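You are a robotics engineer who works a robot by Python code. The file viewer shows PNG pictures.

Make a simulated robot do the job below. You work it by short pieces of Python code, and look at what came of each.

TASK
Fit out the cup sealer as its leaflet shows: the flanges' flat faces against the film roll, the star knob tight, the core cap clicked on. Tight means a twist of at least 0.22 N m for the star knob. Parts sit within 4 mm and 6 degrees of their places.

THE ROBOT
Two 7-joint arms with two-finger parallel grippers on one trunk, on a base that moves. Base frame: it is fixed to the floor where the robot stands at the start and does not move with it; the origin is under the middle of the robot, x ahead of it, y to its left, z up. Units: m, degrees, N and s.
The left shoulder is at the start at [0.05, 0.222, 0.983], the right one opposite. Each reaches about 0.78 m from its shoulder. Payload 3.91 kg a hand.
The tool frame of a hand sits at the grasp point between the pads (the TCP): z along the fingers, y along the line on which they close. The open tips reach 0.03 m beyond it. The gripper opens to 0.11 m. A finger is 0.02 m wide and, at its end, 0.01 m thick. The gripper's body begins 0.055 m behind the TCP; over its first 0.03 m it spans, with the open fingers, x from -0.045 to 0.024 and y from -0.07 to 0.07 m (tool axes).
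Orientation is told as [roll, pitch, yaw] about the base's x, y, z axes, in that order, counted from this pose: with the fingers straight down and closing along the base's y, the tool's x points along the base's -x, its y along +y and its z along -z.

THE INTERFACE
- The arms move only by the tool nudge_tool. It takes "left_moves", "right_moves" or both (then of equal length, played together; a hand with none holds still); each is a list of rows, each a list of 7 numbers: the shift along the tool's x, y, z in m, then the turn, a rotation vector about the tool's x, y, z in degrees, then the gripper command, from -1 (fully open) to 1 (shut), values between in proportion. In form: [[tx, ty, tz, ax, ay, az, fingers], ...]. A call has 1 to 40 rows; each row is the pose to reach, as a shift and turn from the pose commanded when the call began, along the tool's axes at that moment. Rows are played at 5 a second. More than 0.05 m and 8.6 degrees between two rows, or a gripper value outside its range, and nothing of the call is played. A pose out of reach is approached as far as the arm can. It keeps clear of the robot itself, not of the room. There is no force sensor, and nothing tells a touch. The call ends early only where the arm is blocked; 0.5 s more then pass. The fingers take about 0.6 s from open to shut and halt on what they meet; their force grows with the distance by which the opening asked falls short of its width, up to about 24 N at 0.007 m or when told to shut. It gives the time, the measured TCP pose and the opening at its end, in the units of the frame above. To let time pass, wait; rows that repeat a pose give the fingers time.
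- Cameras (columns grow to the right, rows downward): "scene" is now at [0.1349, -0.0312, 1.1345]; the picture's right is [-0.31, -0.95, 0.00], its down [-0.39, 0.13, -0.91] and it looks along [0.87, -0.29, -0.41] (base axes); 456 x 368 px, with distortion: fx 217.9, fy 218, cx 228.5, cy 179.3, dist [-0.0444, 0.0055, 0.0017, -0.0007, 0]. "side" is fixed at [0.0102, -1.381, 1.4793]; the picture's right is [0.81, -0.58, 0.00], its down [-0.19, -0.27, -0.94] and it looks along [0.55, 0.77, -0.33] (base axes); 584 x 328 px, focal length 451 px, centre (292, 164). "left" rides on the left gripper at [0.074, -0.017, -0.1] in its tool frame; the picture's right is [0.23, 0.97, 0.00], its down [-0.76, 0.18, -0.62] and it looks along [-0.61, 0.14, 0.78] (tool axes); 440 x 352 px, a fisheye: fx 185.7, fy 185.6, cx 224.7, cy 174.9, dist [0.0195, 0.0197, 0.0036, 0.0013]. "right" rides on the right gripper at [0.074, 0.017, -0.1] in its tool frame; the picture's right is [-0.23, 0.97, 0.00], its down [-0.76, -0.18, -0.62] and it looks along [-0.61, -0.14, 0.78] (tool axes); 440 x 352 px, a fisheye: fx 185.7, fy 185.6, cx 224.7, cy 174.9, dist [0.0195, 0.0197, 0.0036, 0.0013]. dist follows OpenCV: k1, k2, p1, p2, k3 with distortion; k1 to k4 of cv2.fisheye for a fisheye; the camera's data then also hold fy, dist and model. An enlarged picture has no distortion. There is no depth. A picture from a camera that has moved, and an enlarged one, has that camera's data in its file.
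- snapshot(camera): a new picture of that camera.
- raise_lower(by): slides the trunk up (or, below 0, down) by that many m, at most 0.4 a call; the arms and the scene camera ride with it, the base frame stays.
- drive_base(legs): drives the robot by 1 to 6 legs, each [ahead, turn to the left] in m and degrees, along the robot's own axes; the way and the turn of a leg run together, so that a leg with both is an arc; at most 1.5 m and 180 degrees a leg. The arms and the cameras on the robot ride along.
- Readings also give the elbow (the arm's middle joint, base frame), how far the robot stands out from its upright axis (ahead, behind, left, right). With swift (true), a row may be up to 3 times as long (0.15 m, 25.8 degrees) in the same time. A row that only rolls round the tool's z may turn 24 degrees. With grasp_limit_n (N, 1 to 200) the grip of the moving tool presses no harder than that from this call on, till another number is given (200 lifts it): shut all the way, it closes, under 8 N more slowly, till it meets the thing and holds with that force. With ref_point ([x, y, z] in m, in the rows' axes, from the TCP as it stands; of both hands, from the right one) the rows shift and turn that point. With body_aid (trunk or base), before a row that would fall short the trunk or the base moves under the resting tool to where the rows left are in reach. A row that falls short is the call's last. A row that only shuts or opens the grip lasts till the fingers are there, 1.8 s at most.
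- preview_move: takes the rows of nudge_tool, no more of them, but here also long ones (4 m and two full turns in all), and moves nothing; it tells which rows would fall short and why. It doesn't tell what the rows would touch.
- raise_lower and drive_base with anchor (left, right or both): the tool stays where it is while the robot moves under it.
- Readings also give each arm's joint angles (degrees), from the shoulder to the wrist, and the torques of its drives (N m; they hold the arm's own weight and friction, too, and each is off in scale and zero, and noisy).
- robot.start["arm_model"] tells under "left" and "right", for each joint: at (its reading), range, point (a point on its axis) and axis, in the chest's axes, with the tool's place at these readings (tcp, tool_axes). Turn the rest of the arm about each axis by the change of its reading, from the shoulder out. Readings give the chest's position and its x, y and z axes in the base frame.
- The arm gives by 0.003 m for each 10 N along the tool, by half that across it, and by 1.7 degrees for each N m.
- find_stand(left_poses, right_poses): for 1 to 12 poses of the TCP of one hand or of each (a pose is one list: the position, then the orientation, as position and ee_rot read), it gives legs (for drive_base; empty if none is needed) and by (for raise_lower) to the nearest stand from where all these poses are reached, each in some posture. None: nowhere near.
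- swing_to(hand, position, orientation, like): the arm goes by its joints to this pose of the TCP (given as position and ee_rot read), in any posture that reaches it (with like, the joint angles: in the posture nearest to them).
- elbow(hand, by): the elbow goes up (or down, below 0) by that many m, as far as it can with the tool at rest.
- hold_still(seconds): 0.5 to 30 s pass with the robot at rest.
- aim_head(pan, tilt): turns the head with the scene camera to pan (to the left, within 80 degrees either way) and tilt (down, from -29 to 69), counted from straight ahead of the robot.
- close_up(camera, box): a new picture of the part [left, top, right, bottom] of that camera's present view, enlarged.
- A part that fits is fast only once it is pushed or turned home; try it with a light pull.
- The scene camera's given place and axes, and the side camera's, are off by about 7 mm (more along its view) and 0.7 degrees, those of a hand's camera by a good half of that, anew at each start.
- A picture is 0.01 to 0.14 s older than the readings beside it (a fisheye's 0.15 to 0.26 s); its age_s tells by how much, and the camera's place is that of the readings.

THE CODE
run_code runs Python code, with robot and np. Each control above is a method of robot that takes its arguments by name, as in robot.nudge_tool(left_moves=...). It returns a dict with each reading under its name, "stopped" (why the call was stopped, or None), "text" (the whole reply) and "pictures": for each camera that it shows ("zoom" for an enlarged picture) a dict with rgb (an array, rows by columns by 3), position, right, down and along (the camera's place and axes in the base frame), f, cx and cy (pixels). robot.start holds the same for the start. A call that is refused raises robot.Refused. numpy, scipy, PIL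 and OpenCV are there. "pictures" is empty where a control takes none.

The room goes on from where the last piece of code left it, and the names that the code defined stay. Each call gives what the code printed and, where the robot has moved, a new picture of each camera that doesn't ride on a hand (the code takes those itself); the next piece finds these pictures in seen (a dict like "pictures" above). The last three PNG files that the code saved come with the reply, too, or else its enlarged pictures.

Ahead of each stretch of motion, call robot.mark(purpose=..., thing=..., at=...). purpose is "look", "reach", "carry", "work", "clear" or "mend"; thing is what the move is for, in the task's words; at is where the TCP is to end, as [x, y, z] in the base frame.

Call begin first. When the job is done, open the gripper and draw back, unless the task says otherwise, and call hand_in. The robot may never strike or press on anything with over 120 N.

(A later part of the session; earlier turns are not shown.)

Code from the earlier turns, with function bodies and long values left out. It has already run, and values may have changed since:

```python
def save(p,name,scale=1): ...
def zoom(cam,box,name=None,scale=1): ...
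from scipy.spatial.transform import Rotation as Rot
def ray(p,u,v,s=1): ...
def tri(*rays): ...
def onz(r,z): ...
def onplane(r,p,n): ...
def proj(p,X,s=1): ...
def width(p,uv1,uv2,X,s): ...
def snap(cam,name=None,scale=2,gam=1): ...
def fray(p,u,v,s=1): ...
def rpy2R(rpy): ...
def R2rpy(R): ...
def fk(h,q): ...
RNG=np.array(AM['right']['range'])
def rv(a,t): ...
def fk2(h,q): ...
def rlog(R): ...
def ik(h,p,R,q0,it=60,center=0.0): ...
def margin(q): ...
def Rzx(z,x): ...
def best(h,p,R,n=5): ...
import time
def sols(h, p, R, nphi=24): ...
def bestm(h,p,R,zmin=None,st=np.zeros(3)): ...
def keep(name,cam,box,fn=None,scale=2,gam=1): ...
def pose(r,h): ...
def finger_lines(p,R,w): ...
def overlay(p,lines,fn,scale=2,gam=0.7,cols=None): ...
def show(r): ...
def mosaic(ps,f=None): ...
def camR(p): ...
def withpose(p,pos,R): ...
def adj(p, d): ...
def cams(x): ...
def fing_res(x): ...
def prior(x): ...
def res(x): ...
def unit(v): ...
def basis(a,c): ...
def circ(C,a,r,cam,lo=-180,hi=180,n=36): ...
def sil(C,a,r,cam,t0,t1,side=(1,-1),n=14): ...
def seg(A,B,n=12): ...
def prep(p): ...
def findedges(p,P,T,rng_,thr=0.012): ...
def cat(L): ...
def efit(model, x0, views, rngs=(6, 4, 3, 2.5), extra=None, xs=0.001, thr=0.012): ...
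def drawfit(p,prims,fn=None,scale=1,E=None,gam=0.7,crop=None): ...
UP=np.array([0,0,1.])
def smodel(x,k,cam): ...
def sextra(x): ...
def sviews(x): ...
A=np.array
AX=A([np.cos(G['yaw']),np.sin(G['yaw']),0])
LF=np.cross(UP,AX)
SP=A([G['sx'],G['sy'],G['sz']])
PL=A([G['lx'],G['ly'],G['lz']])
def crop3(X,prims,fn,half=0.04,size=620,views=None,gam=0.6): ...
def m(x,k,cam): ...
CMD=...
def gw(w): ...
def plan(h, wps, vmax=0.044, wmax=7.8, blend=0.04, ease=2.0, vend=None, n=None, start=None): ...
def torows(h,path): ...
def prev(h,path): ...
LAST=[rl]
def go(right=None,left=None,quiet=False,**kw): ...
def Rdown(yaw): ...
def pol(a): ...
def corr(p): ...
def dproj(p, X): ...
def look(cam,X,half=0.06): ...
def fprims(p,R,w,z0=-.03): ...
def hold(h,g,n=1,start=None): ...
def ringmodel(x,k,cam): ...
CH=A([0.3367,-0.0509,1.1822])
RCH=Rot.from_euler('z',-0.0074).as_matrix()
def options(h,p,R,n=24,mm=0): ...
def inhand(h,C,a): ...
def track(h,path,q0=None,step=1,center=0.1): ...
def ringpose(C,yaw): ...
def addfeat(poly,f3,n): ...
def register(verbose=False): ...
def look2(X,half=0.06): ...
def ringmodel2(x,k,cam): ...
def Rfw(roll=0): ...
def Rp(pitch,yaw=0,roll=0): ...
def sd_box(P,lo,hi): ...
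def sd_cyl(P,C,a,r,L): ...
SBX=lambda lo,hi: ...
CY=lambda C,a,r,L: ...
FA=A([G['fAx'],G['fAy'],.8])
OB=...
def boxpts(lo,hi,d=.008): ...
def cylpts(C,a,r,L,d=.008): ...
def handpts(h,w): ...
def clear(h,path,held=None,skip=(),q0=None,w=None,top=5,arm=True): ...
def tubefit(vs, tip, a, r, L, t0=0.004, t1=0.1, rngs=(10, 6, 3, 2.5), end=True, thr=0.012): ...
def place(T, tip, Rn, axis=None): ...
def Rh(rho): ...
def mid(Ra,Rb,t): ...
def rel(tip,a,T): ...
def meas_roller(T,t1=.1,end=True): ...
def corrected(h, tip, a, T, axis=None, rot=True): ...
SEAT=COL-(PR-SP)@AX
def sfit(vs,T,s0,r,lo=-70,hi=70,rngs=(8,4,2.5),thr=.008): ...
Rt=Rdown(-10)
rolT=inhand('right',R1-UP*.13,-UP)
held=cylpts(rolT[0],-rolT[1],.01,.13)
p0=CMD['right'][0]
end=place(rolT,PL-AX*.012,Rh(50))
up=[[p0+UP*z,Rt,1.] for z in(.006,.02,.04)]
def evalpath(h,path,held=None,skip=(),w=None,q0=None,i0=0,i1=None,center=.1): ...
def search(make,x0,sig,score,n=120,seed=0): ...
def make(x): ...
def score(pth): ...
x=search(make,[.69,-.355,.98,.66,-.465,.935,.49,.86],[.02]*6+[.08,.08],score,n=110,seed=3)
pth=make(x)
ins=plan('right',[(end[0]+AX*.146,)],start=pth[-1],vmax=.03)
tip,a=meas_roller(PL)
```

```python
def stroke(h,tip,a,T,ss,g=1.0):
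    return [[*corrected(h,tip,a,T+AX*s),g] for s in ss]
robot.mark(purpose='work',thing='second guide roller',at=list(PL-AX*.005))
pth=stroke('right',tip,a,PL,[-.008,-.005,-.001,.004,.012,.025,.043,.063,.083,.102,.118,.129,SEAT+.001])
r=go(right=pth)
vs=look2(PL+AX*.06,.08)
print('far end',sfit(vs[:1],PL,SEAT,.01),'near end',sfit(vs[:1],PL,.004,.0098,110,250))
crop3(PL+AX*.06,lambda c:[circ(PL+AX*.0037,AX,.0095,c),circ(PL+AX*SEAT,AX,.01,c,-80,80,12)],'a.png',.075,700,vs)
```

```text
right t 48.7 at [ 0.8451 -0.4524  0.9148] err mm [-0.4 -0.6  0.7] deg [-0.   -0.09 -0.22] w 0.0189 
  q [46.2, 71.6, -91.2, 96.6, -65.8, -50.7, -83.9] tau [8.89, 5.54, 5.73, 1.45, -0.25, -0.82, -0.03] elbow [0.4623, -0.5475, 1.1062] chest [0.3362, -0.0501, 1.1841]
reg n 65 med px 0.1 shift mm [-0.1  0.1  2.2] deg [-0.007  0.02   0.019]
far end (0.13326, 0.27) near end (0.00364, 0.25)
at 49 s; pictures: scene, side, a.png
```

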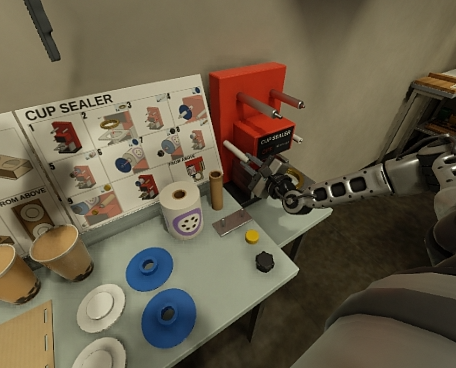

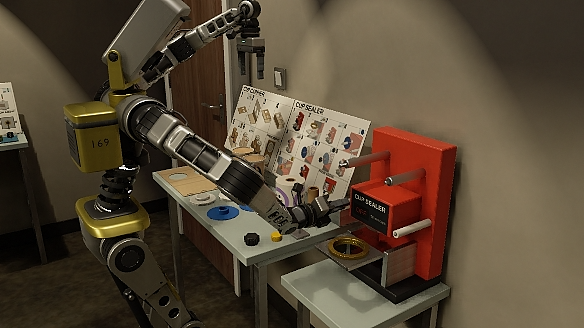

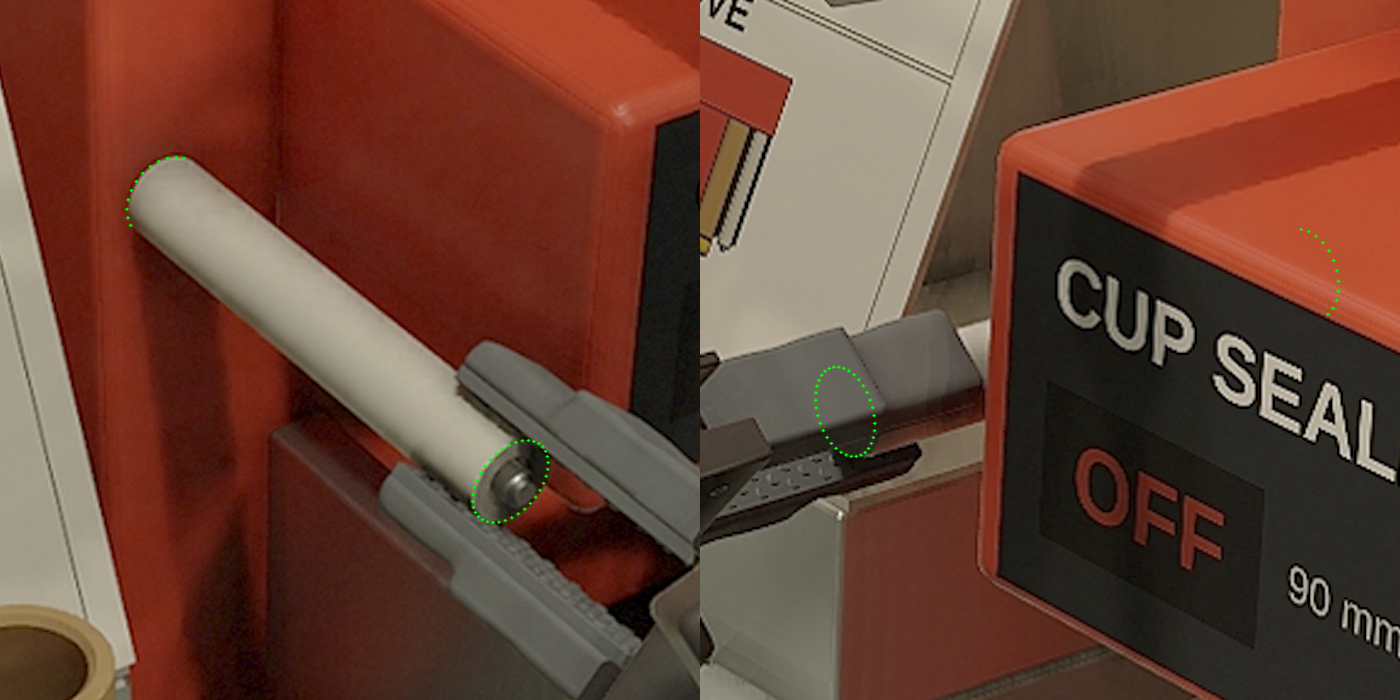

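```python
OB['rollerL']=CY(PL+AX*.0037,AX,.01,.13)
def flangepts(C,a): return np.vstack([cylpts(C,a,.056,.0033),cylpts(C,a,.021,.019)])
H=A([0.78,-0.15,0.99]);dH=pol(45);RH=Rzx(dH,np.cross(UP,dH));RTIP=.033
Rl=Rdown(45)
lp=plan('left',[([.70,-.07,1.05],Rdown(25),gw(.066)),(FA+UP*.14,Rdown(43)),(FA+UP*.07,Rl)],blend=.03)
ql=clear('left',lp);track('left',lp,step=4)
lp2=plan('left',[(FA+UP*.035,),(FA+UP*.1,),(H+UP*.035,)],start=lp[-1],blend=.02)
ql2=clear('left',lp2,q0=ql,skip=('flA','hubA'));track('left',lp2,ql,step=3)
p0,R0_,_=CMD['right'];op=hold('right',gw(.031),2)
a1=op+plan('right',[(p0-AX*.05,)],start=op[-1],vmax=.03,ease=1)
wait=H-dH*(RTIP+.03+.045)+UP*.0017
rp=plan('right',[([.745,-.42,.935],mid(R0_,RH,.15)),([.70,-.29,.985],mid(R0_,RH,.8)),(wait,RH,gw(.026))],start=a1[-1],blend=.03)
q=clear('right',a1+rp);track('right',a1+rp,step=3)
rp2=plan('right',[(wait+dH*.045,)],start=rp[-1])
q=clear('right',rp2,q0=q)
flT=(A([0,-.0017,RTIP+.03]),A([0,1.,0]))   # flat face centre and hub direction, in the tool
RF=Rzx(-UP,LF);endF=place(flT,SP-AX*.027,RF)
rp3=plan('right',[([.73,-.30,1.06],mid(RH,RF,.35)),([.72,-.45,1.125],mid(RH,RF,.85)),(endF[0]-AX*.02,mid(RH,RF,.98)),endF],start=rp2[-1],blend=.03,wmax=8.2)
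rp4=plan('right',[(endF[0]+AX*.07,)],start=rp3[-1])
clear('right',rp3,flangepts(*flT),q0=q);q=track('right',rp3+rp4,q,step=3)
r=robot.preview_move(left_moves=torows('left',lp+lp2));print(r['text'])
r=robot.preview_move(right_moves=torows('right',(a1+rp+rp2+rp3+rp4)[2:]));print(r['text'])
```

```text
clearances: [('fing', 'hubA', 24, 12), ('fing', 'flA', 36, 12), ('fing', 'table', 40, 12), ('fing', 'flB', 49, 12), ('fing', 'hubB', 72, 12)] | joint margin 4 [ 101.   -1. -124.  107.  -89.   55.  -31.]
   0 [ 0.798 -0.032  1.271] [ 124.    6.  -90.   56.  -63.  111. -123.] m 4 e 0.0 elbow [0.64 0.18 1.35]
   4 [ 0.737 -0.056  1.133] [ 123.   13. -103.   91.  -58.   85.  -91.] m 30 e 0.0 elbow [0.64 0.22 1.34]
   8 [ 0.667 -0.078  0.985] [ 116.    6. -116.  109.  -70.   62.  -52.] m 29 e 0.0 elbow [0.66 0.18 1.3 ]
   12 [ 0.644 -0.084  0.87 ] [ 101.   -1. -124.  107.  -89.   55.  -31.] m 22 e 0.0 elbow [0.68 0.15 1.23]
  clearances: [('fing', 'table', 15, 1), ('fing', 'flB', 35, 1), ('fing', 'roll', 50, 6), ('fing', 'hubB', 69, 1), ('body', 'hubB', 84, 1)] | joint margin 17 [ 104.   -6. -103.   68.  -72.   82.  -63.]
   0 [ 0.644 -0.084  0.86 ] [  98.   -0. -124.  106.  -91.   56.  -30.] m 23 e 0.0 elbow [0.68 0.15 1.21]
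   3 [ 0.662 -0.093  0.917] [ 101.    3. -115.  105.  -85.   64.  -36.] m 26 e 0.0 elbow [0.68 0.17 1.23]
   6 [ 0.751 -0.136  0.999] [ 104.   -2. -106.   80.  -73.   77.  -56.] m 21 e 0.0 elbow [0.68 0.14 1.25]
   8 [ 0.78  -0.15   1.025] [ 104.   -6. -103.   68.  -72.   82.  -63.] m 17 e 0.0 elbow [0.67 0.12 1.25]
  clearances: [('fing', 'rollerL', 5, 2), ('fing', 'head', 7, 0), ('fing', 'pinL', 11, 0), ('body', 'tray', 33, 0), ('body', 'peg2', 41, 2)] | joint margin 13 [  46.   82.  -92.  131. -100.  -31. -114.]
   0 [ 0.845 -0.452  0.914] [ 46.  72. -91.  97. -66. -50. -84.] m 47 e 0.0 elbow [ 0.46 -0.55  1.1 ]
   3 [ 0.807 -0.451  0.914] [ 43.  76. -93. 103. -67. -55. -84.] m 41 e 0.0 elbow [ 0.44 -0.56  1.12]
   6 [ 0.76  -0.429  0.929] [ 41.  82. -95. 112. -75. -59. -87.] m 32 e 0.0 elbow [ 0.42 -0.57  1.14]
   9 [ 0.722 -0.353  0.961] [ 41.  87. -97. 122. -92. -54. -96.] m 22 e 0.0 elbow [ 0.41 -0.57  1.15]
   12 [ 0.701 -0.267  0.987] [  44.   86.  -94.  130. -103.  -39. -107.] m 14 e 0.0 elbow [ 0.41 -0.57  1.15]
   14 [ 0.704 -0.226  0.992] [  46.   82.  -92.  131. -100.  -31. -114.] m 13 e 0.0 elbow [ 0.43 -0.57  1.14]
  clearances: [('fing', 'roll', 54, 2), ('body', 'roll', 68, 2), ('body', 'knob', 96, 0), ('body', 'peg1', 96, 2), ('body', 'cap', 105, 0)] | joint margin 13 [  48.   73.  -89.  128.  -87.  -28. -125.]
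  row 3 ik err 0.1307
  row 4 ik err 0.1348
  row 8 ik err 0.0068
  row 9 ik err 0.0061
  clearances: [('held', 'stud', 8, 14), ('fing', 'stud', 28, 14), ('held', 'spindle', 28, 14), ('fing', 'spindle', 31, 14), ('fing', 'roll', 55, 0)] | joint margin 0 [-25. 135.   8.  81. -45.  77. -90.]
   0 [ 0.735 -0.2    0.995] [  49.   75.  -89.  129.  -83.  -26. -127.] m 15 e 0.0 elbow [ 0.46 -0.56  1.12]
   3 [ 0.732 -0.265  1.037] [  54.   92.  -76.  139.   12.  -12. -172.] m 0 e 130.7 elbow [ 0.39 -0.57  1.18]
   6 [ 0.728 -0.336  1.076] [   1.  133.  -20.  135.    7.    4. -153.] m 9 e 0.0 elbow [ 0.4  -0.5   1.38]
   9 [ 0.723 -0.407  1.106] [  -0.  147.  -20.  120.  -15.   32. -116.] m 0 e 6.1 elbow [ 0.4  -0.44  1.43]
   12 [ 0.745 -0.486  1.127] [-13. 139.  -5.  94. -39.  66. -93.] m 8 e 0.0 elbow [ 0.45 -0.47  1.39]
   15 [ 0.783 -0.502  1.128] [-28. 134.  13.  78. -48.  79. -89.] m 13 e 0.0 elbow [ 0.5  -0.49  1.36]
   18 [ 0.845 -0.504  1.128] [-46. 137.  29.  58. -50.  86. -92.] m 10 e 0.0 elbow [ 0.56 -0.47  1.33]
every row is in reach
every row is in reach
at 49 s; pictures: scene, side
```

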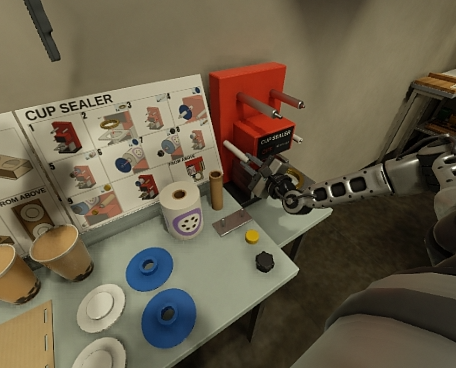

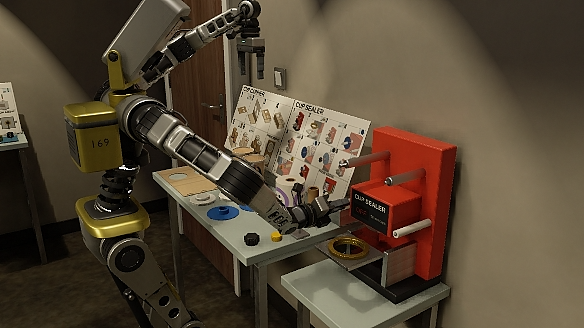

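```python
robot.mark(purpose='clear',thing='second guide roller',at=list(p0-AX*.05))
r=go(right=a1,quiet=True)
robot.mark(purpose='reach',thing='inner flange',at=list(FA+UP*.035))
r=go(right=rp,left=lp)
vs=look2(FA+UP*.03,.06)
crop3(FA+UP*.03,lambda c:fprims(*CMD['left'][:2],r['left_gripper_width'])+[circ(FA+UP*.019,UP,.021,c,n=30)],'a.png',.06,700,vs)
snap('left','b.png',1.5,.8);
```

```text
right t 53.6 at [ 0.704  -0.2266  0.9919] err mm [ 0.4 -0.2  0.2] deg [ 0.21  0.07 -0.  ] w 0.0265 
  q [42.7, 81.6, -88.8, 130.9, -100.9, -30.9, -113.8] tau [5.62, 5.09, 4.06, 3.44, -0.2, -0.94, 0.05] elbow [0.4239, -0.565, 1.1362] chest [0.3365, -0.0518, 1.1832]
left t 53.6 at [ 0.6428 -0.0832  0.8698] err mm [-1.   0.7 -0.2] deg [ 0.   -0.14  0.1 ] w 0.0658 
  q [97.6, 1.4, -121.1, 107.4, -91.9, 58.3, -30.1] tau [8.85, 1.0, 3.23, 0.77, -0.01, -0.13, 0.05] elbow [0.6835, 0.1597, 1.213] chest [0.3365, -0.0518, 1.1832]
reg n 63 med px 0.11 shift mm [0.3 0.3 1. ] deg [-0.012  0.032  0.018]
at 54 s; pictures: scene, side, a.png, b.png
```

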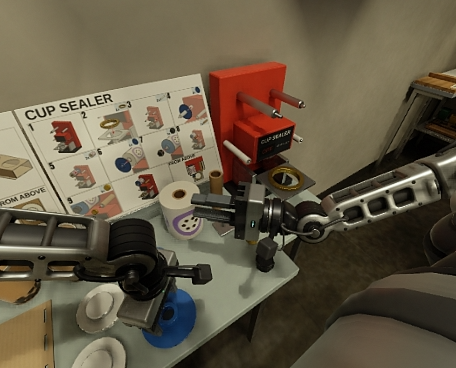

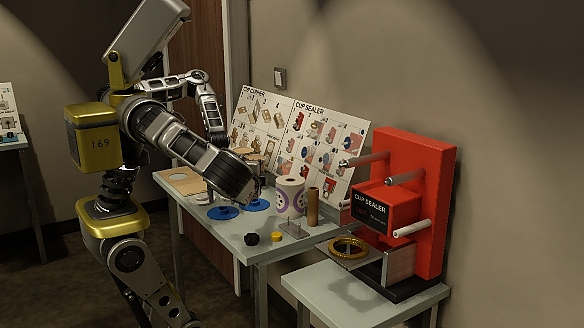

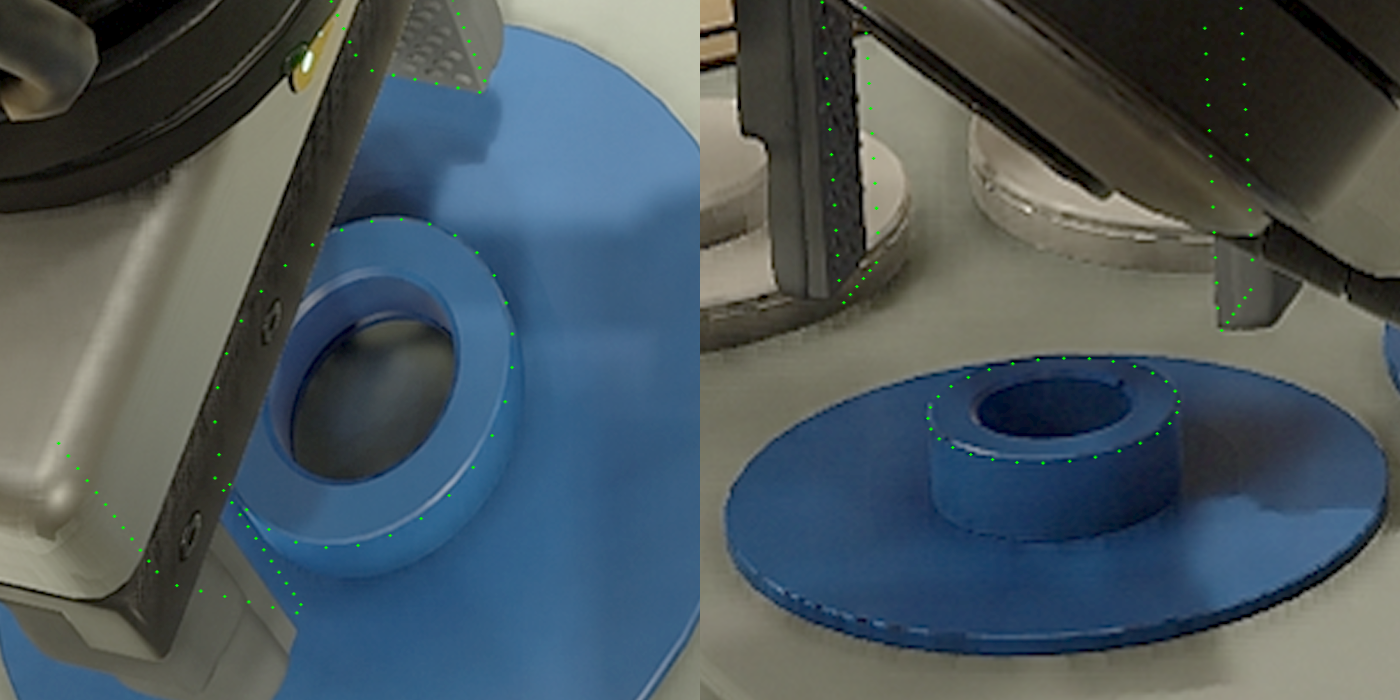

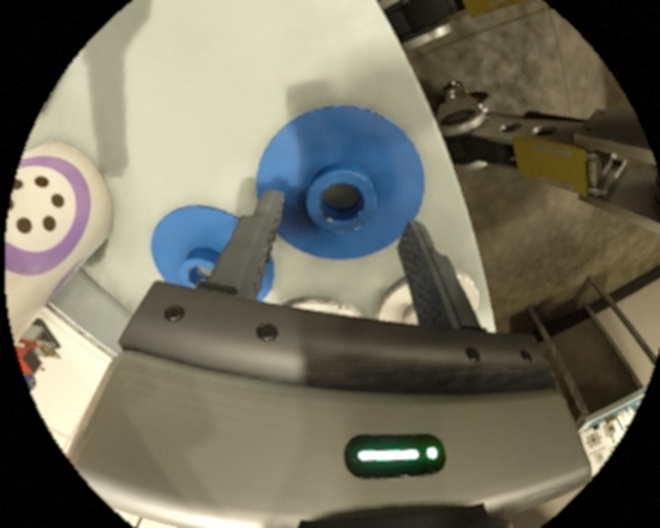

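```python
_hp=handpts
def handpts(h,w):
    D=_hp(h,w);sy=.017 if h=='right' else -.017;D['cam']=np.vstack([D['cam'],boxpts([.03,sy-.014,-.16],[.09,sy+.014,-.12])]);return D
offL=A([.001,-.0008,0])
pth=plan('left',[(FA+UP*.035+offL,None,gw(.058))],vmax=.02,ease=1.5)
r=go(left=pth+hold('left',1,1,pth[-1]))
robot.mark(purpose='carry',thing='inner flange',at=list(H+UP*.035))
r=go(left=plan('left',[(FA+UP*.10+offL,),(H+UP*.035+offL+A([-.0,.012,0]),),(H+UP*.035+offL,)],blend=.025))
def flmodel(x,k,cam,a0=UP,hub=True):
    a0,u,w=basis(a0,A([.3,.5,.7]));a=unit(a0+u*x[3]+w*x[4]);C=x[:3];top=(cam-C)@a>0
    L=[circ(C+a*(.003 if top else .0003),a,.0559,cam,95,265,40),circ(C+a*(.0003 if top else .003),a,.0559,cam,-85,85,40)]
    if hub and top:L.append(circ(C+a*.0188,a,.0208,cam,110,250,12))
    if hub and not top:L.append(circ(C+a*.001,a,.0131,cam,-70,70,14))
    return L
def flfit(vs,C,a0,rngs=(10,6,3,2.5),hub=True):
    m=lambda x,k,cam:flmodel(x,k,cam,a0,hub)
    x,med,E,so=efit(m,np.r_[C,0,0],lambda x:vs,rngs=rngs);a0_,u,w=basis(a0,A([.3,.5,.7]))
    return x[:3],unit(a0_+u*x[3]+w*x[4]),med,(lambda cam:m(x,0,cam))
vs=look2(H-dH*.015,.075);C,a,med,pm=flfit(vs,H,UP);print(C-H,a,med)
crop3(H-dH*.02,lambda c:pm(c)+fprims(*CMD['right'][:2],.0265),'a.png',.085,800,vs)
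snap('right','b.png',1.5,.8);
```

```text
left t 55.7 at [ 0.6444 -0.0848  0.836 ] err mm [-0.4 -0.1  1. ] deg [0.  0.  0.1] w 0.0413 
  q [93.1, -0.3, -124.1, 103.5, -95.5, 56.1, -30.0] tau [8.88, 0.34, 2.85, 0.58, -0.06, -0.22, -0.01] elbow [0.6851, 0.1494, 1.1904] chest [0.3365, -0.0519, 1.1832]
left t 57.9 at [ 0.7807 -0.1502  1.0256] err mm [-0.3  0.6  0.6] deg [0. 0. 0.] w 0.0413 
  q [105.4, -6.7, -104.9, 68.1, -69.4, 80.8, -63.4] tau [10.34, 1.85, 3.66, -0.86, -0.12, -0.22, -0.01] elbow [0.6708, 0.1137, 1.2546] chest [0.3378, -0.0513, 1.1816]
reg n 41 med px 0.08 shift mm [-0.1 -0.  -0.4] deg [-0.01  -0.006  0.011]
[ 0.0005 -0.0001  0.0001] [-0.0033 -0.0037  1.    ] 0.2430061695169469
at 58 s; pictures: scene, side, a.png, b.png
```

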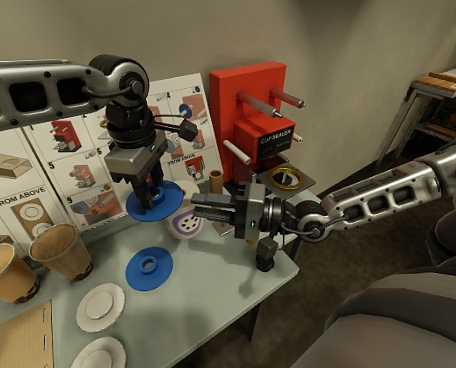

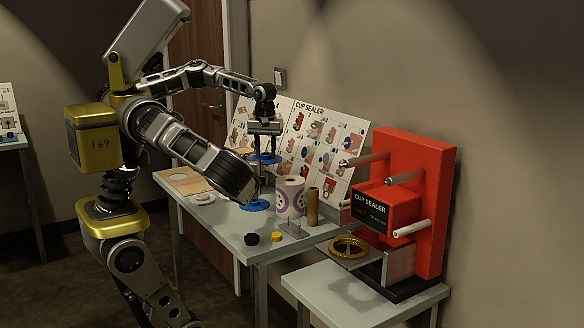

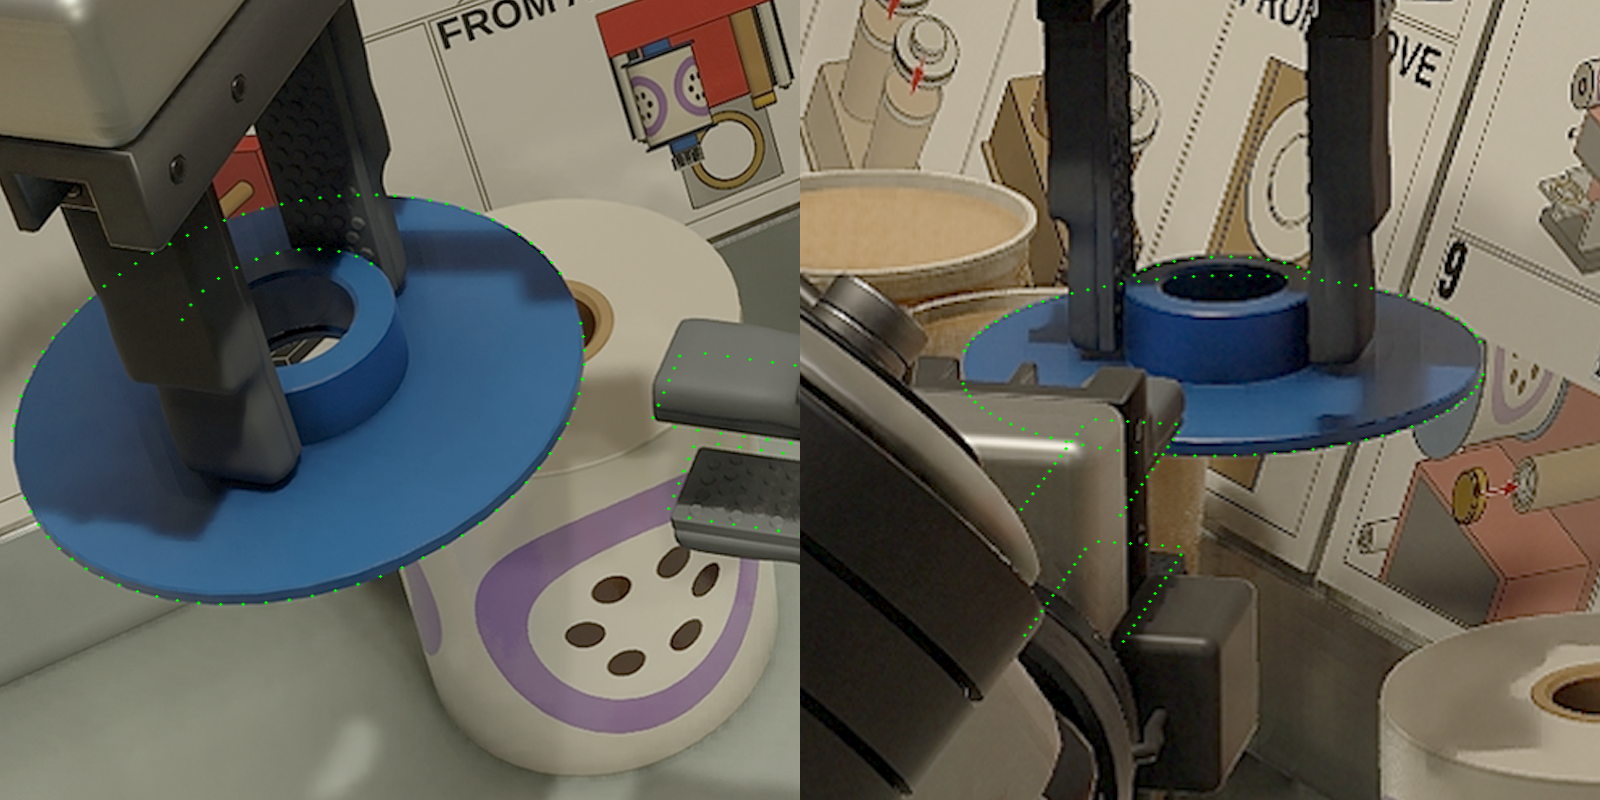

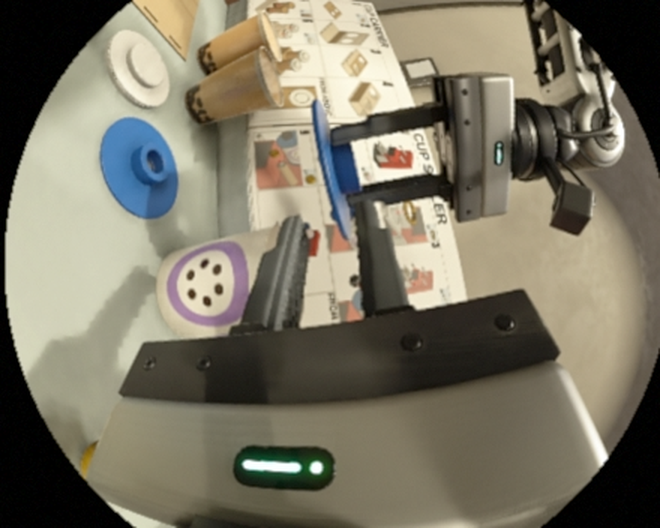

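```python
RTIP=.028
tgt=C-dH*(RTIP+.03)+UP*.0014
robot.mark(purpose='reach',thing='inner flange',at=list(tgt))
pth=plan('right',[(tgt,None,gw(.018))],vmax=.022,ease=1.5)
print(robot.preview_move(right_moves=torows('right',pth))['text'])
r=go(right=pth+hold('right',1,1,pth[-1]))
vs=look2(H-dH*.015,.075);C,a,med,pm=flfit(vs,H,UP);print(C-H,a,med)
crop3(H-dH*.02,lambda c:pm(c),'a.png',.085,600,vs)
flT=inhand('right',C,a);print(flT)
```

```text
every row is in reach
right t 59.6 at [ 0.7402 -0.1911  0.9927] err mm [0.8 0.  1.2] deg [ 0.21  0.07 -0.  ] w 0.0036 
  q [49.7, 71.9, -90.5, 127.3, -86.1, -27.6, -125.7] tau [7.77, 3.53, 4.65, 3.51, -0.21, -0.85, 0.02] elbow [0.4676, -0.5527, 1.1088] chest [0.3379, -0.0513, 1.1816]
reg n 38 med px 0.07 shift mm [ 0.   0.  -0.4] deg [-0.013  0.003  0.01 ]
[ 0.0006  0.0001 -0.0003] [-0.0031 -0.0033  1.    ] 0.27678382029670046
(array([ 0.0001, -0.0018,  0.0583]), array([-0.0001,  1.    , -0.0046]))
at 60 s; pictures: scene, side, a.png
```

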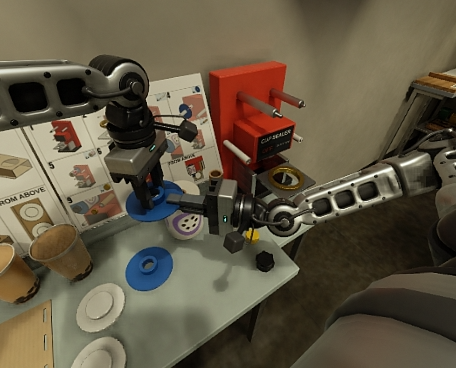

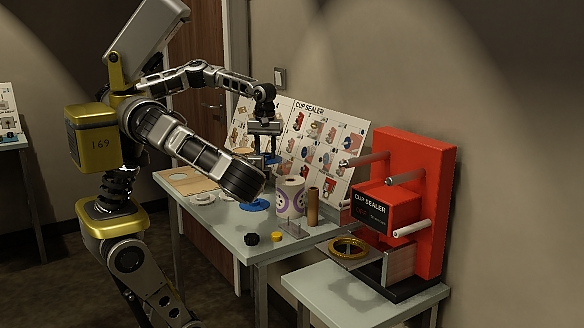

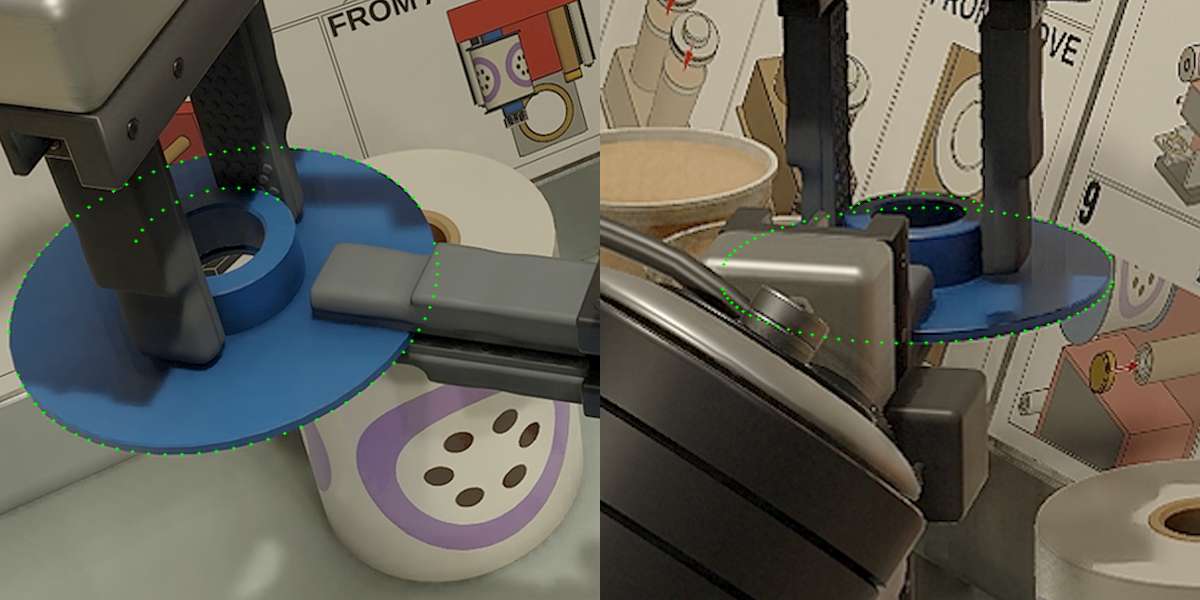

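```python
robot.mark(purpose='clear',thing='inner flange',at=[0.70,0.13,1.11])
p0=CMD['left'][0];op=hold('left',gw(.07),1)
lp=op+plan('left',[(p0+UP*.055,),([.75,-.06,1.11],),([0.70,0.13,1.11],Rdown(40))],start=op[-1],blend=.03)
clear('left',lp);print(robot.preview_move(left_moves=torows('left',lp))['text'])
r=go(left=lp)
for k in('flA','hubA'):OB.pop(k)
held=flangepts(*flT);RH=CMD['right'][1]
def radial(phi): return UP*np.cos(np.radians(phi))+LF*np.sin(np.radians(phi))
def RFl(phi): z=-radial(phi);return Rzx(z,np.cross(AX,z))
def make(x):
    f=np.clip(x[6:8],.02,.95);e=place(flT,SP-AX*.027,RFl(x[8]))
    return plan('right',[(x[0:3],mid(RH,e[1],f[0])),(x[3:6],mid(RH,e[1],f[1])),(e[0]-AX*.02,mid(RH,e[1],.98)),e],wmax=8.2,blend=.03)
def score(pth):
    ins=[[pth[-1][0]+AX*s,pth[-1][1],1] for s in(.035,.07)]
    mm,cl,tr,q,jm=evalpath('right',pth+ins,held,w=.004,i1=-6)
    return (-100 if mm<0 else min(mm,16)+min(cl,.03)*1000-len(pth)*.7-tr*.01-jm*.2),round(mm),round(cl,3),len(pth),np.round(q),round(jm)
for phi in(15,35):
    x=search(make,[.78,-.27,1.06,.76,-.40,1.11,.45,.85,phi],[.025]*6+[.1,.1,0],score,n=80)
    pth=make(x);track('right',pth,step=3);prev('right',pth);globals()['xx%d'%phi]=x
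```

```text
clearances: [('fing', 'roll', 70, 0), ('body', 'leaflet', 124, 0), ('fing', 'leaflet', 132, 0), ('fing', 'core', 143, 0), ('body', 'roll', 155, 0)] | joint margin 16 [ 123.   50. -104.  118.  -67.   91.  -74.]
every row is in reach
left t 62.5 at [0.7014 0.1294 1.1091] err mm [ 1.4 -0.6 -0.9] deg [-0.37 -0.18  0.1 ] w 0.0701 
  q [120.9, 50.6, -101.9, 118.1, -67.2, 91.6, -73.6] tau [7.71, -1.35, 3.47, -0.97, 0.02, -0.03, -0.05] elbow [0.5678, 0.3871, 1.2826] chest [0.3379, -0.0512, 1.1816]
search 79 [ 0.78 -0.27  1.06  0.76 -0.4   1.11  0.45  0.85 15.  ] (-100, -9, 0, 16, array([ 104.,   77., -128.,  137.,   -8.,  -25., -172.]), 36)
   0 [ 0.741 -0.194  0.994] [  50.   73.  -90.  129.  -80.  -26. -130.] m 15 e 0.0 elbow [ 0.47 -0.55  1.11]
   3 [ 0.759 -0.23   1.025] [ 106.   76. -130.  137.  -10.  -25. -172.] m 0 e 7.5 elbow [ 0.47 -0.56  1.19]
   6 [ 0.778 -0.271  1.059] [ 170.   52. -147.  144.   43.  -17. -172.] m 0 e 264.3 elbow [ 0.43 -0.5   1.37]
   9 [ 0.769 -0.341  1.087] [ 170.   34. -147.  142.  -25.   23. -110.] m 0 e 397.8 elbow [ 0.44 -0.43  1.43]
   12 [ 0.759 -0.425  1.113] [ 141.   66. -129.  107.  -83.   90.  -59.] m 18 e 0.0 elbow [ 0.48 -0.54  1.28]
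   15 [ 0.775 -0.487  1.121] [ 133.   62. -126.   90.  -85.  100.  -68.] m 15 e 0.0 elbow [ 0.5  -0.53  1.28]
16 rows: every row is in reach
search 79 [ 0.78 -0.27  1.06  0.76 -0.4   1.11  0.45  0.85 35.  ] (-100, -9, 0, 17, array([  98.,   76., -125.,  138.,  -12.,  -31., -172.]), 32)
   0 [ 0.741 -0.194  0.994] [  50.   73.  -90.  129.  -80.  -26. -131.] m 15 e 0.0 elbow [ 0.47 -0.55  1.11]
   3 [ 0.758 -0.226  1.022] [ 101.   75. -128.  138.  -14.  -31. -172.] m 0 e 10.9 elbow [ 0.48 -0.56  1.19]
   6 [ 0.776 -0.262  1.053] [ 150.   55. -147.  139.   34.  -35. -172.] m 0 e 122.9 elbow [ 0.49 -0.51  1.33]
   9 [ 0.772 -0.321  1.08 ] [ 156.   52. -147.  129.   80.  -51. -172.] m 0 e 225.9 elbow [ 0.48 -0.5   1.35]
   12 [ 0.762 -0.388  1.105] [ 149.   52. -144.  118.   90.  -80. -172.] m 0 e 274.9 elbow [ 0.5  -0.5   1.34]
   15 [ 0.768 -0.467  1.113] [ 140.   51. -141.  101.   89.  -97. -172.] m 0 e 326.9 elbow [ 0.52 -0.5   1.32]
   16 [ 0.776 -0.469  1.113] [ 138.   50. -140.   99.   89.  -98. -172.] m 0 e 331.4 elbow [ 0.53 -0.49  1.32]
17 rows: every row is in reach
at 63 s; pictures: scene, side
```

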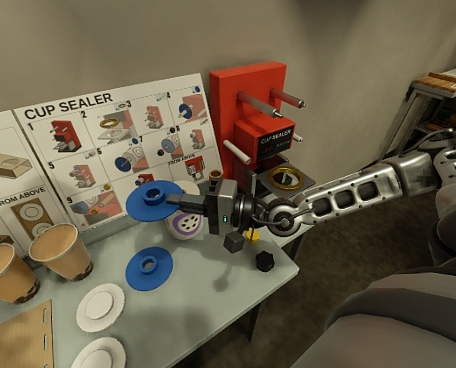

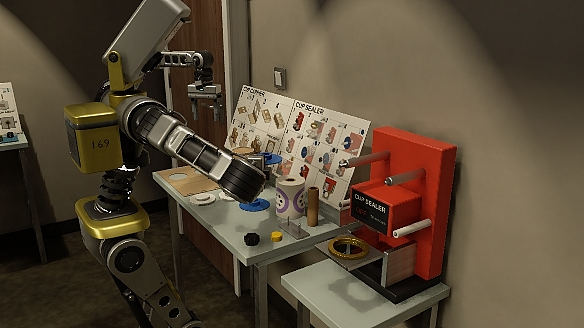

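```python
def fkw(h,q):
    p,R,P,_=fk2(h,q);return RCH@p+CH,RCH@R
def goalq(h,p,R,qref,wm=1.0,n=72):
    Q,E=sols(h,RCH.T@(A(p)-CH),RCH.T@R,n);m=np.minimum(Q-RNG[:,0],RNG[:,1]-Q).min(1)
    c=np.linalg.norm(Q-qref,axis=1)+wm*8*np.maximum(0,22-m)+1e4*(m<2);i=c.argmin();return Q[i]
def jwps(h,qs,s,e,bump=np.zeros(3),n=14):
    # waypoints along a joint-space line (through qs), pinned to poses s and e
    qs=A(qs,float);T=np.r_[0,np.cumsum(np.linalg.norm(np.diff(qs,axis=0),axis=1))];T/=T[-1]
    a=fkw(h,qs[0]);b=fkw(h,qs[-1]);out=[]
    for t in np.linspace(0,1,n+1)[1:]:
        p,R=fkw(h,A([np.interp(t,T,qs[:,i]) for i in range(7)]))
        dR=Rot.from_rotvec((1-t)*rlog(s[1]@a[1].T)+t*rlog(e[1]@b[1].T)).as_matrix()
        out.append((p+(1-t)*(s[0]-a[0])+t*(e[0]-b[0])+A(bump)*np.sin(np.pi*t),dR@R))
    return out
qn=A(LAST[0]['right_joint angles'] if 'right_joint angles' in LAST[0] else None,float)
for phi in(10,25):
    e=place(flT,SP-AX*.027,RFl(phi));pre=(e[0]-AX*.025,e[1]);qg=goalq('right',*pre,qn);print(np.round(qg))
    wp=jwps('right',[qn,qg],CMD['right'],pre);print(np.round([w[0] for w in wp[1::2]],3).tolist())
    pth=plan('right',wp+[e],wmax=8.2,blend=.02);ins=[[e[0]+AX*s,e[1],1] for s in(.035,.07)]
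    clear('right',pth,held,w=.004);track('right',pth+ins,step=3);prev('right',pth+ins)
```

```text
[-23. 125.  22.  94. -68.  86. -73.]
[[0.763, -0.263, 0.958], [0.77, -0.346, 0.941], [0.765, -0.426, 0.946], [0.755, -0.488, 0.975], [0.748, -0.521, 1.022], [0.747, -0.522, 1.074], [0.75, -0.492, 1.122]]
  row 14 ik err 0.0017
  clearances: [('held', 'roll', -19, 3), ('held', 'core', -17, 5), ('held', 'stud', 8, 15), ('body', 'stud', 10, 9), ('fing', 'roll', 17, 2)] | joint margin 0 [102.  66. -81.  87. -96. 113. -71.]
   0 [ 0.743 -0.199  0.987] [  50.   73.  -90.  127.  -85.  -26. -125.] m 17 e 0.0 elbow [ 0.46 -0.55  1.11]
   3 [ 0.768 -0.301  0.948] [  55.   83.  -89.  120.  -81.   -6. -114.] m 24 e 0.0 elbow [ 0.43 -0.57  1.15]
   6 [ 0.766 -0.417  0.945] [  62.   93.  -85.  114.  -82.   22. -102.] m 30 e 0.0 elbow [ 0.39 -0.57  1.18]
   9 [ 0.752 -0.503  0.992] [ 69.  94. -75. 107. -87.  57. -90.] m 37 e 0.0 elbow [ 0.38 -0.57  1.19]
   12 [ 0.748 -0.519  1.079] [ 81.  80. -64.  98. -96. 101. -76.] m 14 e 0.0 elbow [ 0.45 -0.56  1.18]
   15 [ 0.775 -0.492  1.122] [102.  66. -81.  87. -96. 113. -71.] m 2 e 0.0 elbow [ 0.52 -0.54  1.21]
   17 [ 0.845 -0.494  1.122] [107.  53. -92.  65. -95. 107. -79.] m 8 e 0.0 elbow [ 0.57 -0.5   1.24]
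18 rows: every row is in reach
[-32. 124.  34. 101. -84.  94. -60.]
[[0.758, -0.255, 0.962], [0.763, -0.332, 0.945], [0.757, -0.408, 0.948], [0.748, -0.469, 0.975], [0.743, -0.503, 1.019], [0.745, -0.505, 1.07], [0.751, -0.477, 1.118]]
  row 14 ik err 0.0094
  row 15 ik err 0.0058
  clearances: [('held', 'roll', -18, 3), ('held', 'core', -16, 4), ('body', 'stud', 4, 9), ('held', 'stud', 8, 16), ('fing', 'roll', 20, 2)] | joint margin 0 [ 111.   63.  -98.   95. -102.  113.  -63.]
   0 [ 0.742 -0.199  0.987] [  50.   73.  -90.  127.  -85.  -26. -125.] m 17 e 0.0 elbow [ 0.46 -0.55  1.11]
   3 [ 0.762 -0.294  0.952] [  56.   84.  -89.  122.  -83.   -4. -113.] m 22 e 0.0 elbow [ 0.43 -0.57  1.15]
   6 [ 0.758 -0.397  0.947] [ 63.  92. -85. 117. -88.  24. -98.] m 27 e 0.0 elbow [ 0.39 -0.57  1.18]
   9 [ 0.747 -0.476  0.982] [ 70.  93. -76. 112. -94.  58. -86.] m 32 e 0.0 elbow [ 0.39 -0.57  1.18]
   12 [ 0.744 -0.508  1.051] [  79.   82.  -68.  106. -103.   95.  -74.] m 20 e 0.0 elbow [ 0.44 -0.57  1.18]
   15 [ 0.766 -0.478  1.118] [ 107.   65.  -91.   97. -104.  115.  -63.] m 0 e 5.8 elbow [ 0.52 -0.53  1.22]
   18 [ 0.846 -0.479  1.118] [ 114.   50. -108.   74.  -99.  104.  -70.] m 11 e 0.0 elbow [ 0.58 -0.49  1.26]
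19 rows: every row is in reach
at 63 s; pictures: scene, side
```

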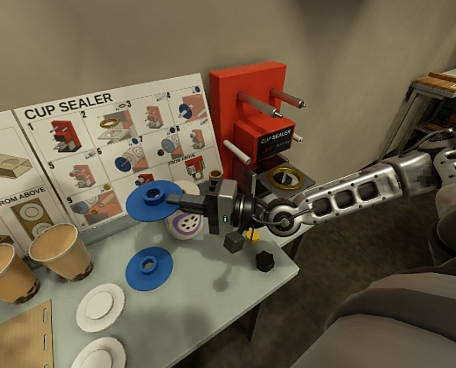

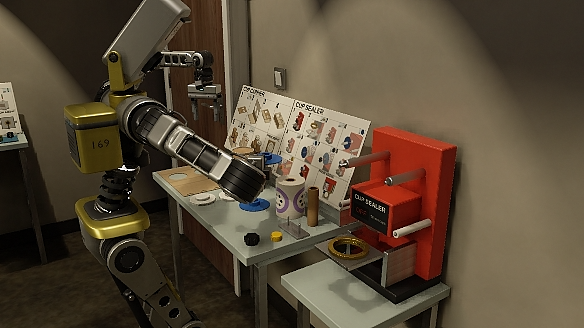

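```python
e=place(flT,SP-AX*.027,RFl(12));pre=(e[0]-AX*.022,e[1]);qg=goalq('right',*pre,A([125,62,-120,90,-85,100,-68.]));print(np.round(qg))
def make(x):
    wp=jwps('right',[qn,qn*.6+qg*.4+x[:7],qg],CMD['right'],pre,bump=x[7:10],n=10)
    return plan('right',wp+[e],wmax=8.2,blend=.04)
for seed in(0,):
    x=search(make,np.r_[0,10,0,5,0,-10,0,0,0,.03],[8]*7+[.015]*3,score,n=200,seed=seed)
pth=make(x);ins=[[e[0]+AX*s,e[1],1] for s in(.035,.07)]
clear('right',pth,held,w=.004);track('right',pth+ins,step=2);prev('right',pth+ins);
```

```text
[ 136.   67. -126.   94.  -84.  101.  -68.]
search 169 [ 5.632  5.488 14.773 20.787 20.093 10.143 15.271  0.028  0.007  0.013] (np.float64(23.257056233844377), 15, np.float64(0.035), 19, array([ 124.,   49., -123.,   67.,  -80.,   95.,  -78.]), 19)
  clearances: [('held', 'stud', 8, 18), ('fing', 'stud', 27, 18), ('held', 'spindle', 28, 18), ('held', 'core', 34, 12), ('held', 'roll', 36, 11)] | joint margin 15 [ 132.   63. -124.   88.  -83.  100.  -70.]
   0 [ 0.742 -0.188  0.996] [  51.   72.  -90.  128.  -84.  -25. -125.] m 16 e 0.0 elbow [ 0.47 -0.55  1.11]
   2 [ 0.752 -0.168  1.029] [  62.   72.  -88.  128.  -69.   -6. -122.] m 16 e 0.0 elbow [ 0.48 -0.55  1.13]
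   4 [ 0.744 -0.154  1.065] [  99.   69. -113.  129.  -52.    8. -116.] m 15 e 0.0 elbow [ 0.51 -0.55  1.19]
   6 [ 0.727 -0.162  1.087] [ 118.   67. -121.  127.  -51.   25. -100.] m 17 e 0.0 elbow [ 0.5  -0.54  1.23]
   8 [ 0.748 -0.208  1.075] [ 124.   65. -123.  120.  -58.   41.  -90.] m 24 e 0.0 elbow [ 0.5  -0.54  1.25]
   10 [ 0.773 -0.272  1.064] [ 126.   65. -124.  113.  -65.   56.  -83.] m 23 e 0.0 elbow [ 0.51 -0.54  1.26]
   12 [ 0.783 -0.341  1.069] [ 127.   65. -123.  106.  -71.   71.  -77.] m 24 e 0.0 elbow [ 0.5  -0.54  1.26]
   14 [ 0.778 -0.41   1.087] [ 130.   66. -122.  101.  -78.   85.  -73.] m 25 e 0.0 elbow [ 0.5  -0.54  1.26]
   16 [ 0.761 -0.474  1.114] [ 134.   67. -124.   95.  -83.   99.  -69.] m 16 e 0.0 elbow [ 0.49 -0.54  1.27]
   18 [ 0.775 -0.49   1.122] [ 132.   63. -124.   88.  -83.  100.  -70.] m 15 e 0.0 elbow [ 0.5  -0.53  1.28]
   20 [ 0.845 -0.492  1.122] [ 123.   50. -123.   67.  -80.   96.  -78.] m 19 e 0.0 elbow [ 0.56 -0.49  1.29]
21 rows: every row is in reach
at 63 s; pictures: scene, side
```

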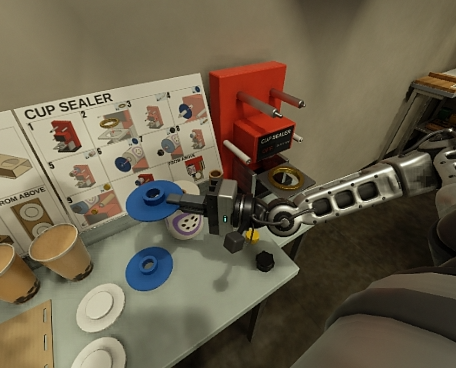

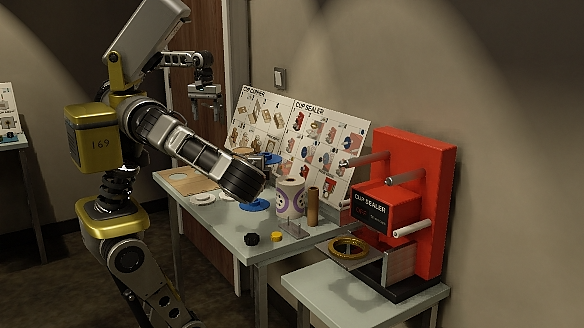

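```python
robot.mark(purpose='carry',thing='inner flange',at=list(e[0]+AX*.07))
r=go(right=pth)
def meas_fl(T,hub=True):
    p,R,_=CMD['right'];C=p+R@T[0];a=R@T[1];vs=look2(C,.07);C,a,med,pm=flfit(vs,C,a,hub=hub);print('med',med);rel(C,a*np.sign(a@AX),SP)
    crop3(C,lambda c:pm(c)+[sil(SP,AX,.0125,c,.025,.1,n=8)],'a.png',.075,800,vs);return C,a
C,a=meas_fl(flT)
```

```text
right t 66.8 at [ 0.7746 -0.4916  1.1227] err mm [-0.6 -1.4  0.8] deg [ 0.09 -0.26  0.29] w 0.0037 
  q [134.4, 62.6, -126.4, 88.5, -82.6, 99.0, -70.0] tau [11.27, -5.15, 5.28, -1.66, -0.24, -0.04, 0.01] elbow [0.5021, -0.5296, 1.278] chest [0.3378, -0.0513, 1.1811]
reg n 64 med px 0.1 shift mm [ 0.2  0.  -0.9] deg [-0.022  0.014  0.022]
med 0.2507055690146693
tip s,l,z mm [-27.14   0.28   0.59] axis yaw,pitch deg [ 0.11 -0.27]
at 67 s; pictures: scene, side, a.png
```

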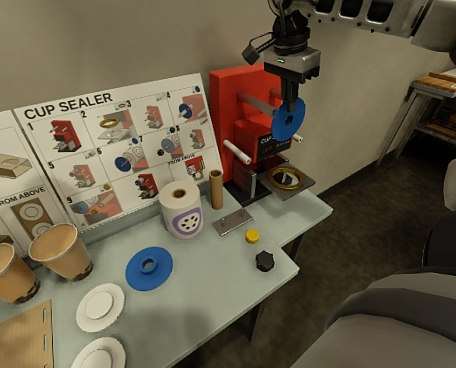

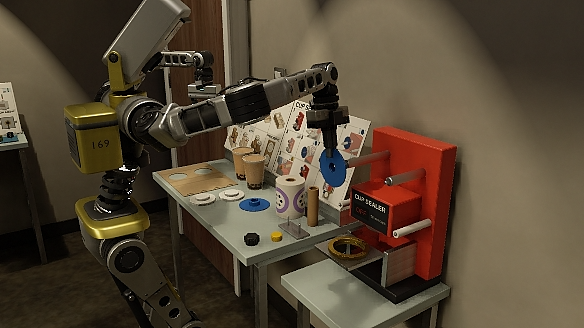

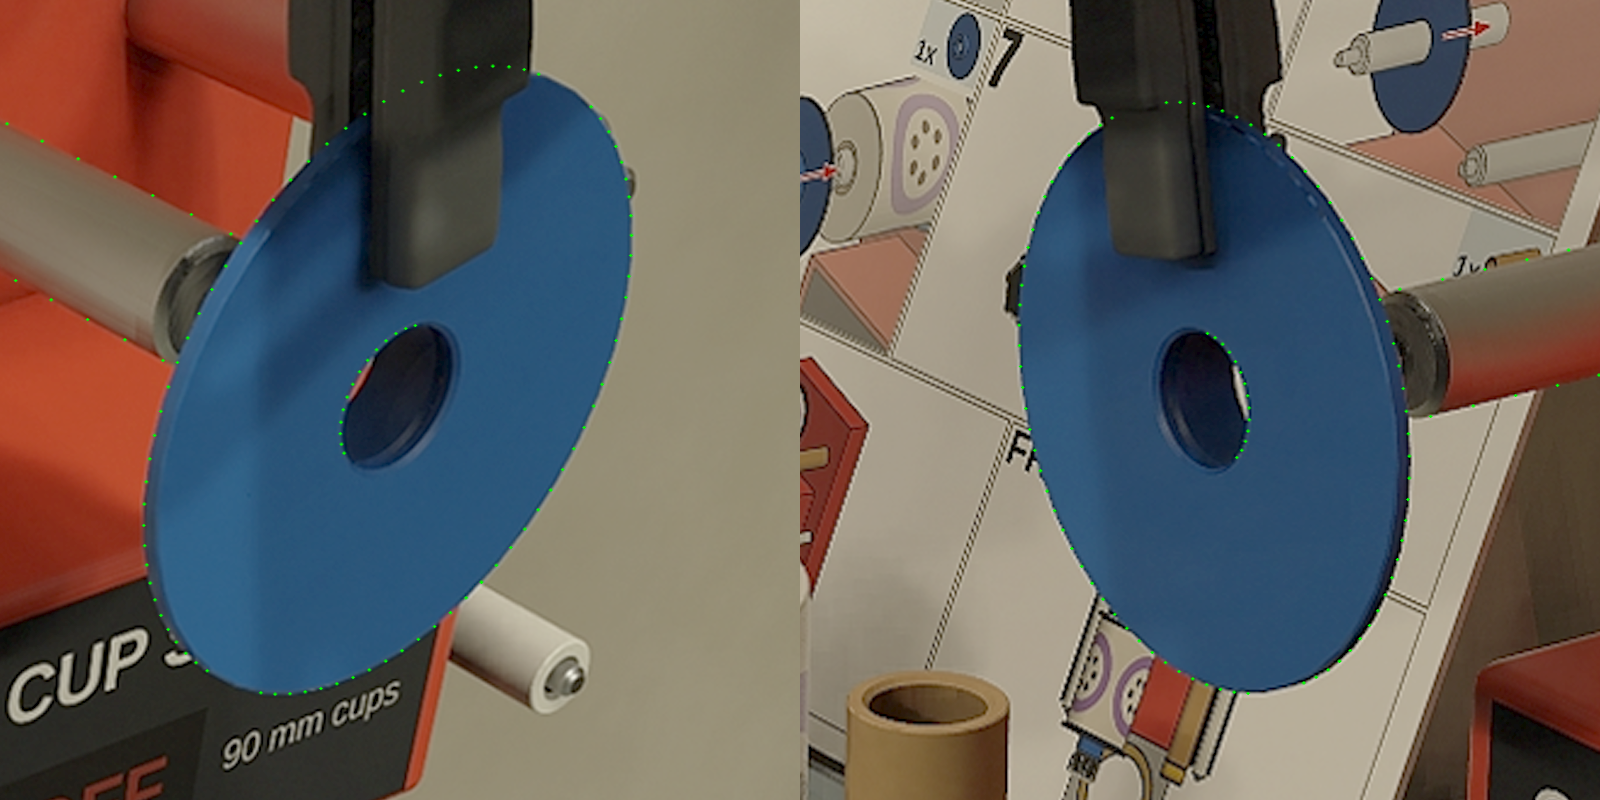

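```python
robot.mark(purpose='work',thing='inner flange',at=list(CMD['right'][0]+AX*.112))
pth=stroke('right',C,a,SP,[-.02,-.009,-.001,.005,.013,.026,.043,.06,.075,.085])
print(robot.preview_move(right_moves=torows('right',pth))['text'])
r=go(right=pth)
C,a=meas_fl(flT,hub=False)
```

```text
every row is in reach
right t 69.2 at [ 0.8878 -0.4948  1.1219] err mm [ 0.7 -1.5  0.5] deg [ 0.2  -0.08  0.43] w 0.0037 
  q [118.0, 39.8, -124.0, 49.1, -76.3, 93.8, -86.2] tau [15.1, -3.57, 3.97, -2.5, -0.27, -0.1, 0.04] elbow [0.6008, -0.4522, 1.2829] chest [0.3379, -0.0513, 1.1819]
reg n 71 med px 0.1 shift mm [ 0.5  0.5 -0. ] deg [-0.026  0.051 -0.004]
med 0.2565634237953495
tip s,l,z mm [85.62 -0.21 -0.54] axis yaw,pitch deg [-0.03 -0.14]
at 69 s; pictures: scene, side, a.png
```

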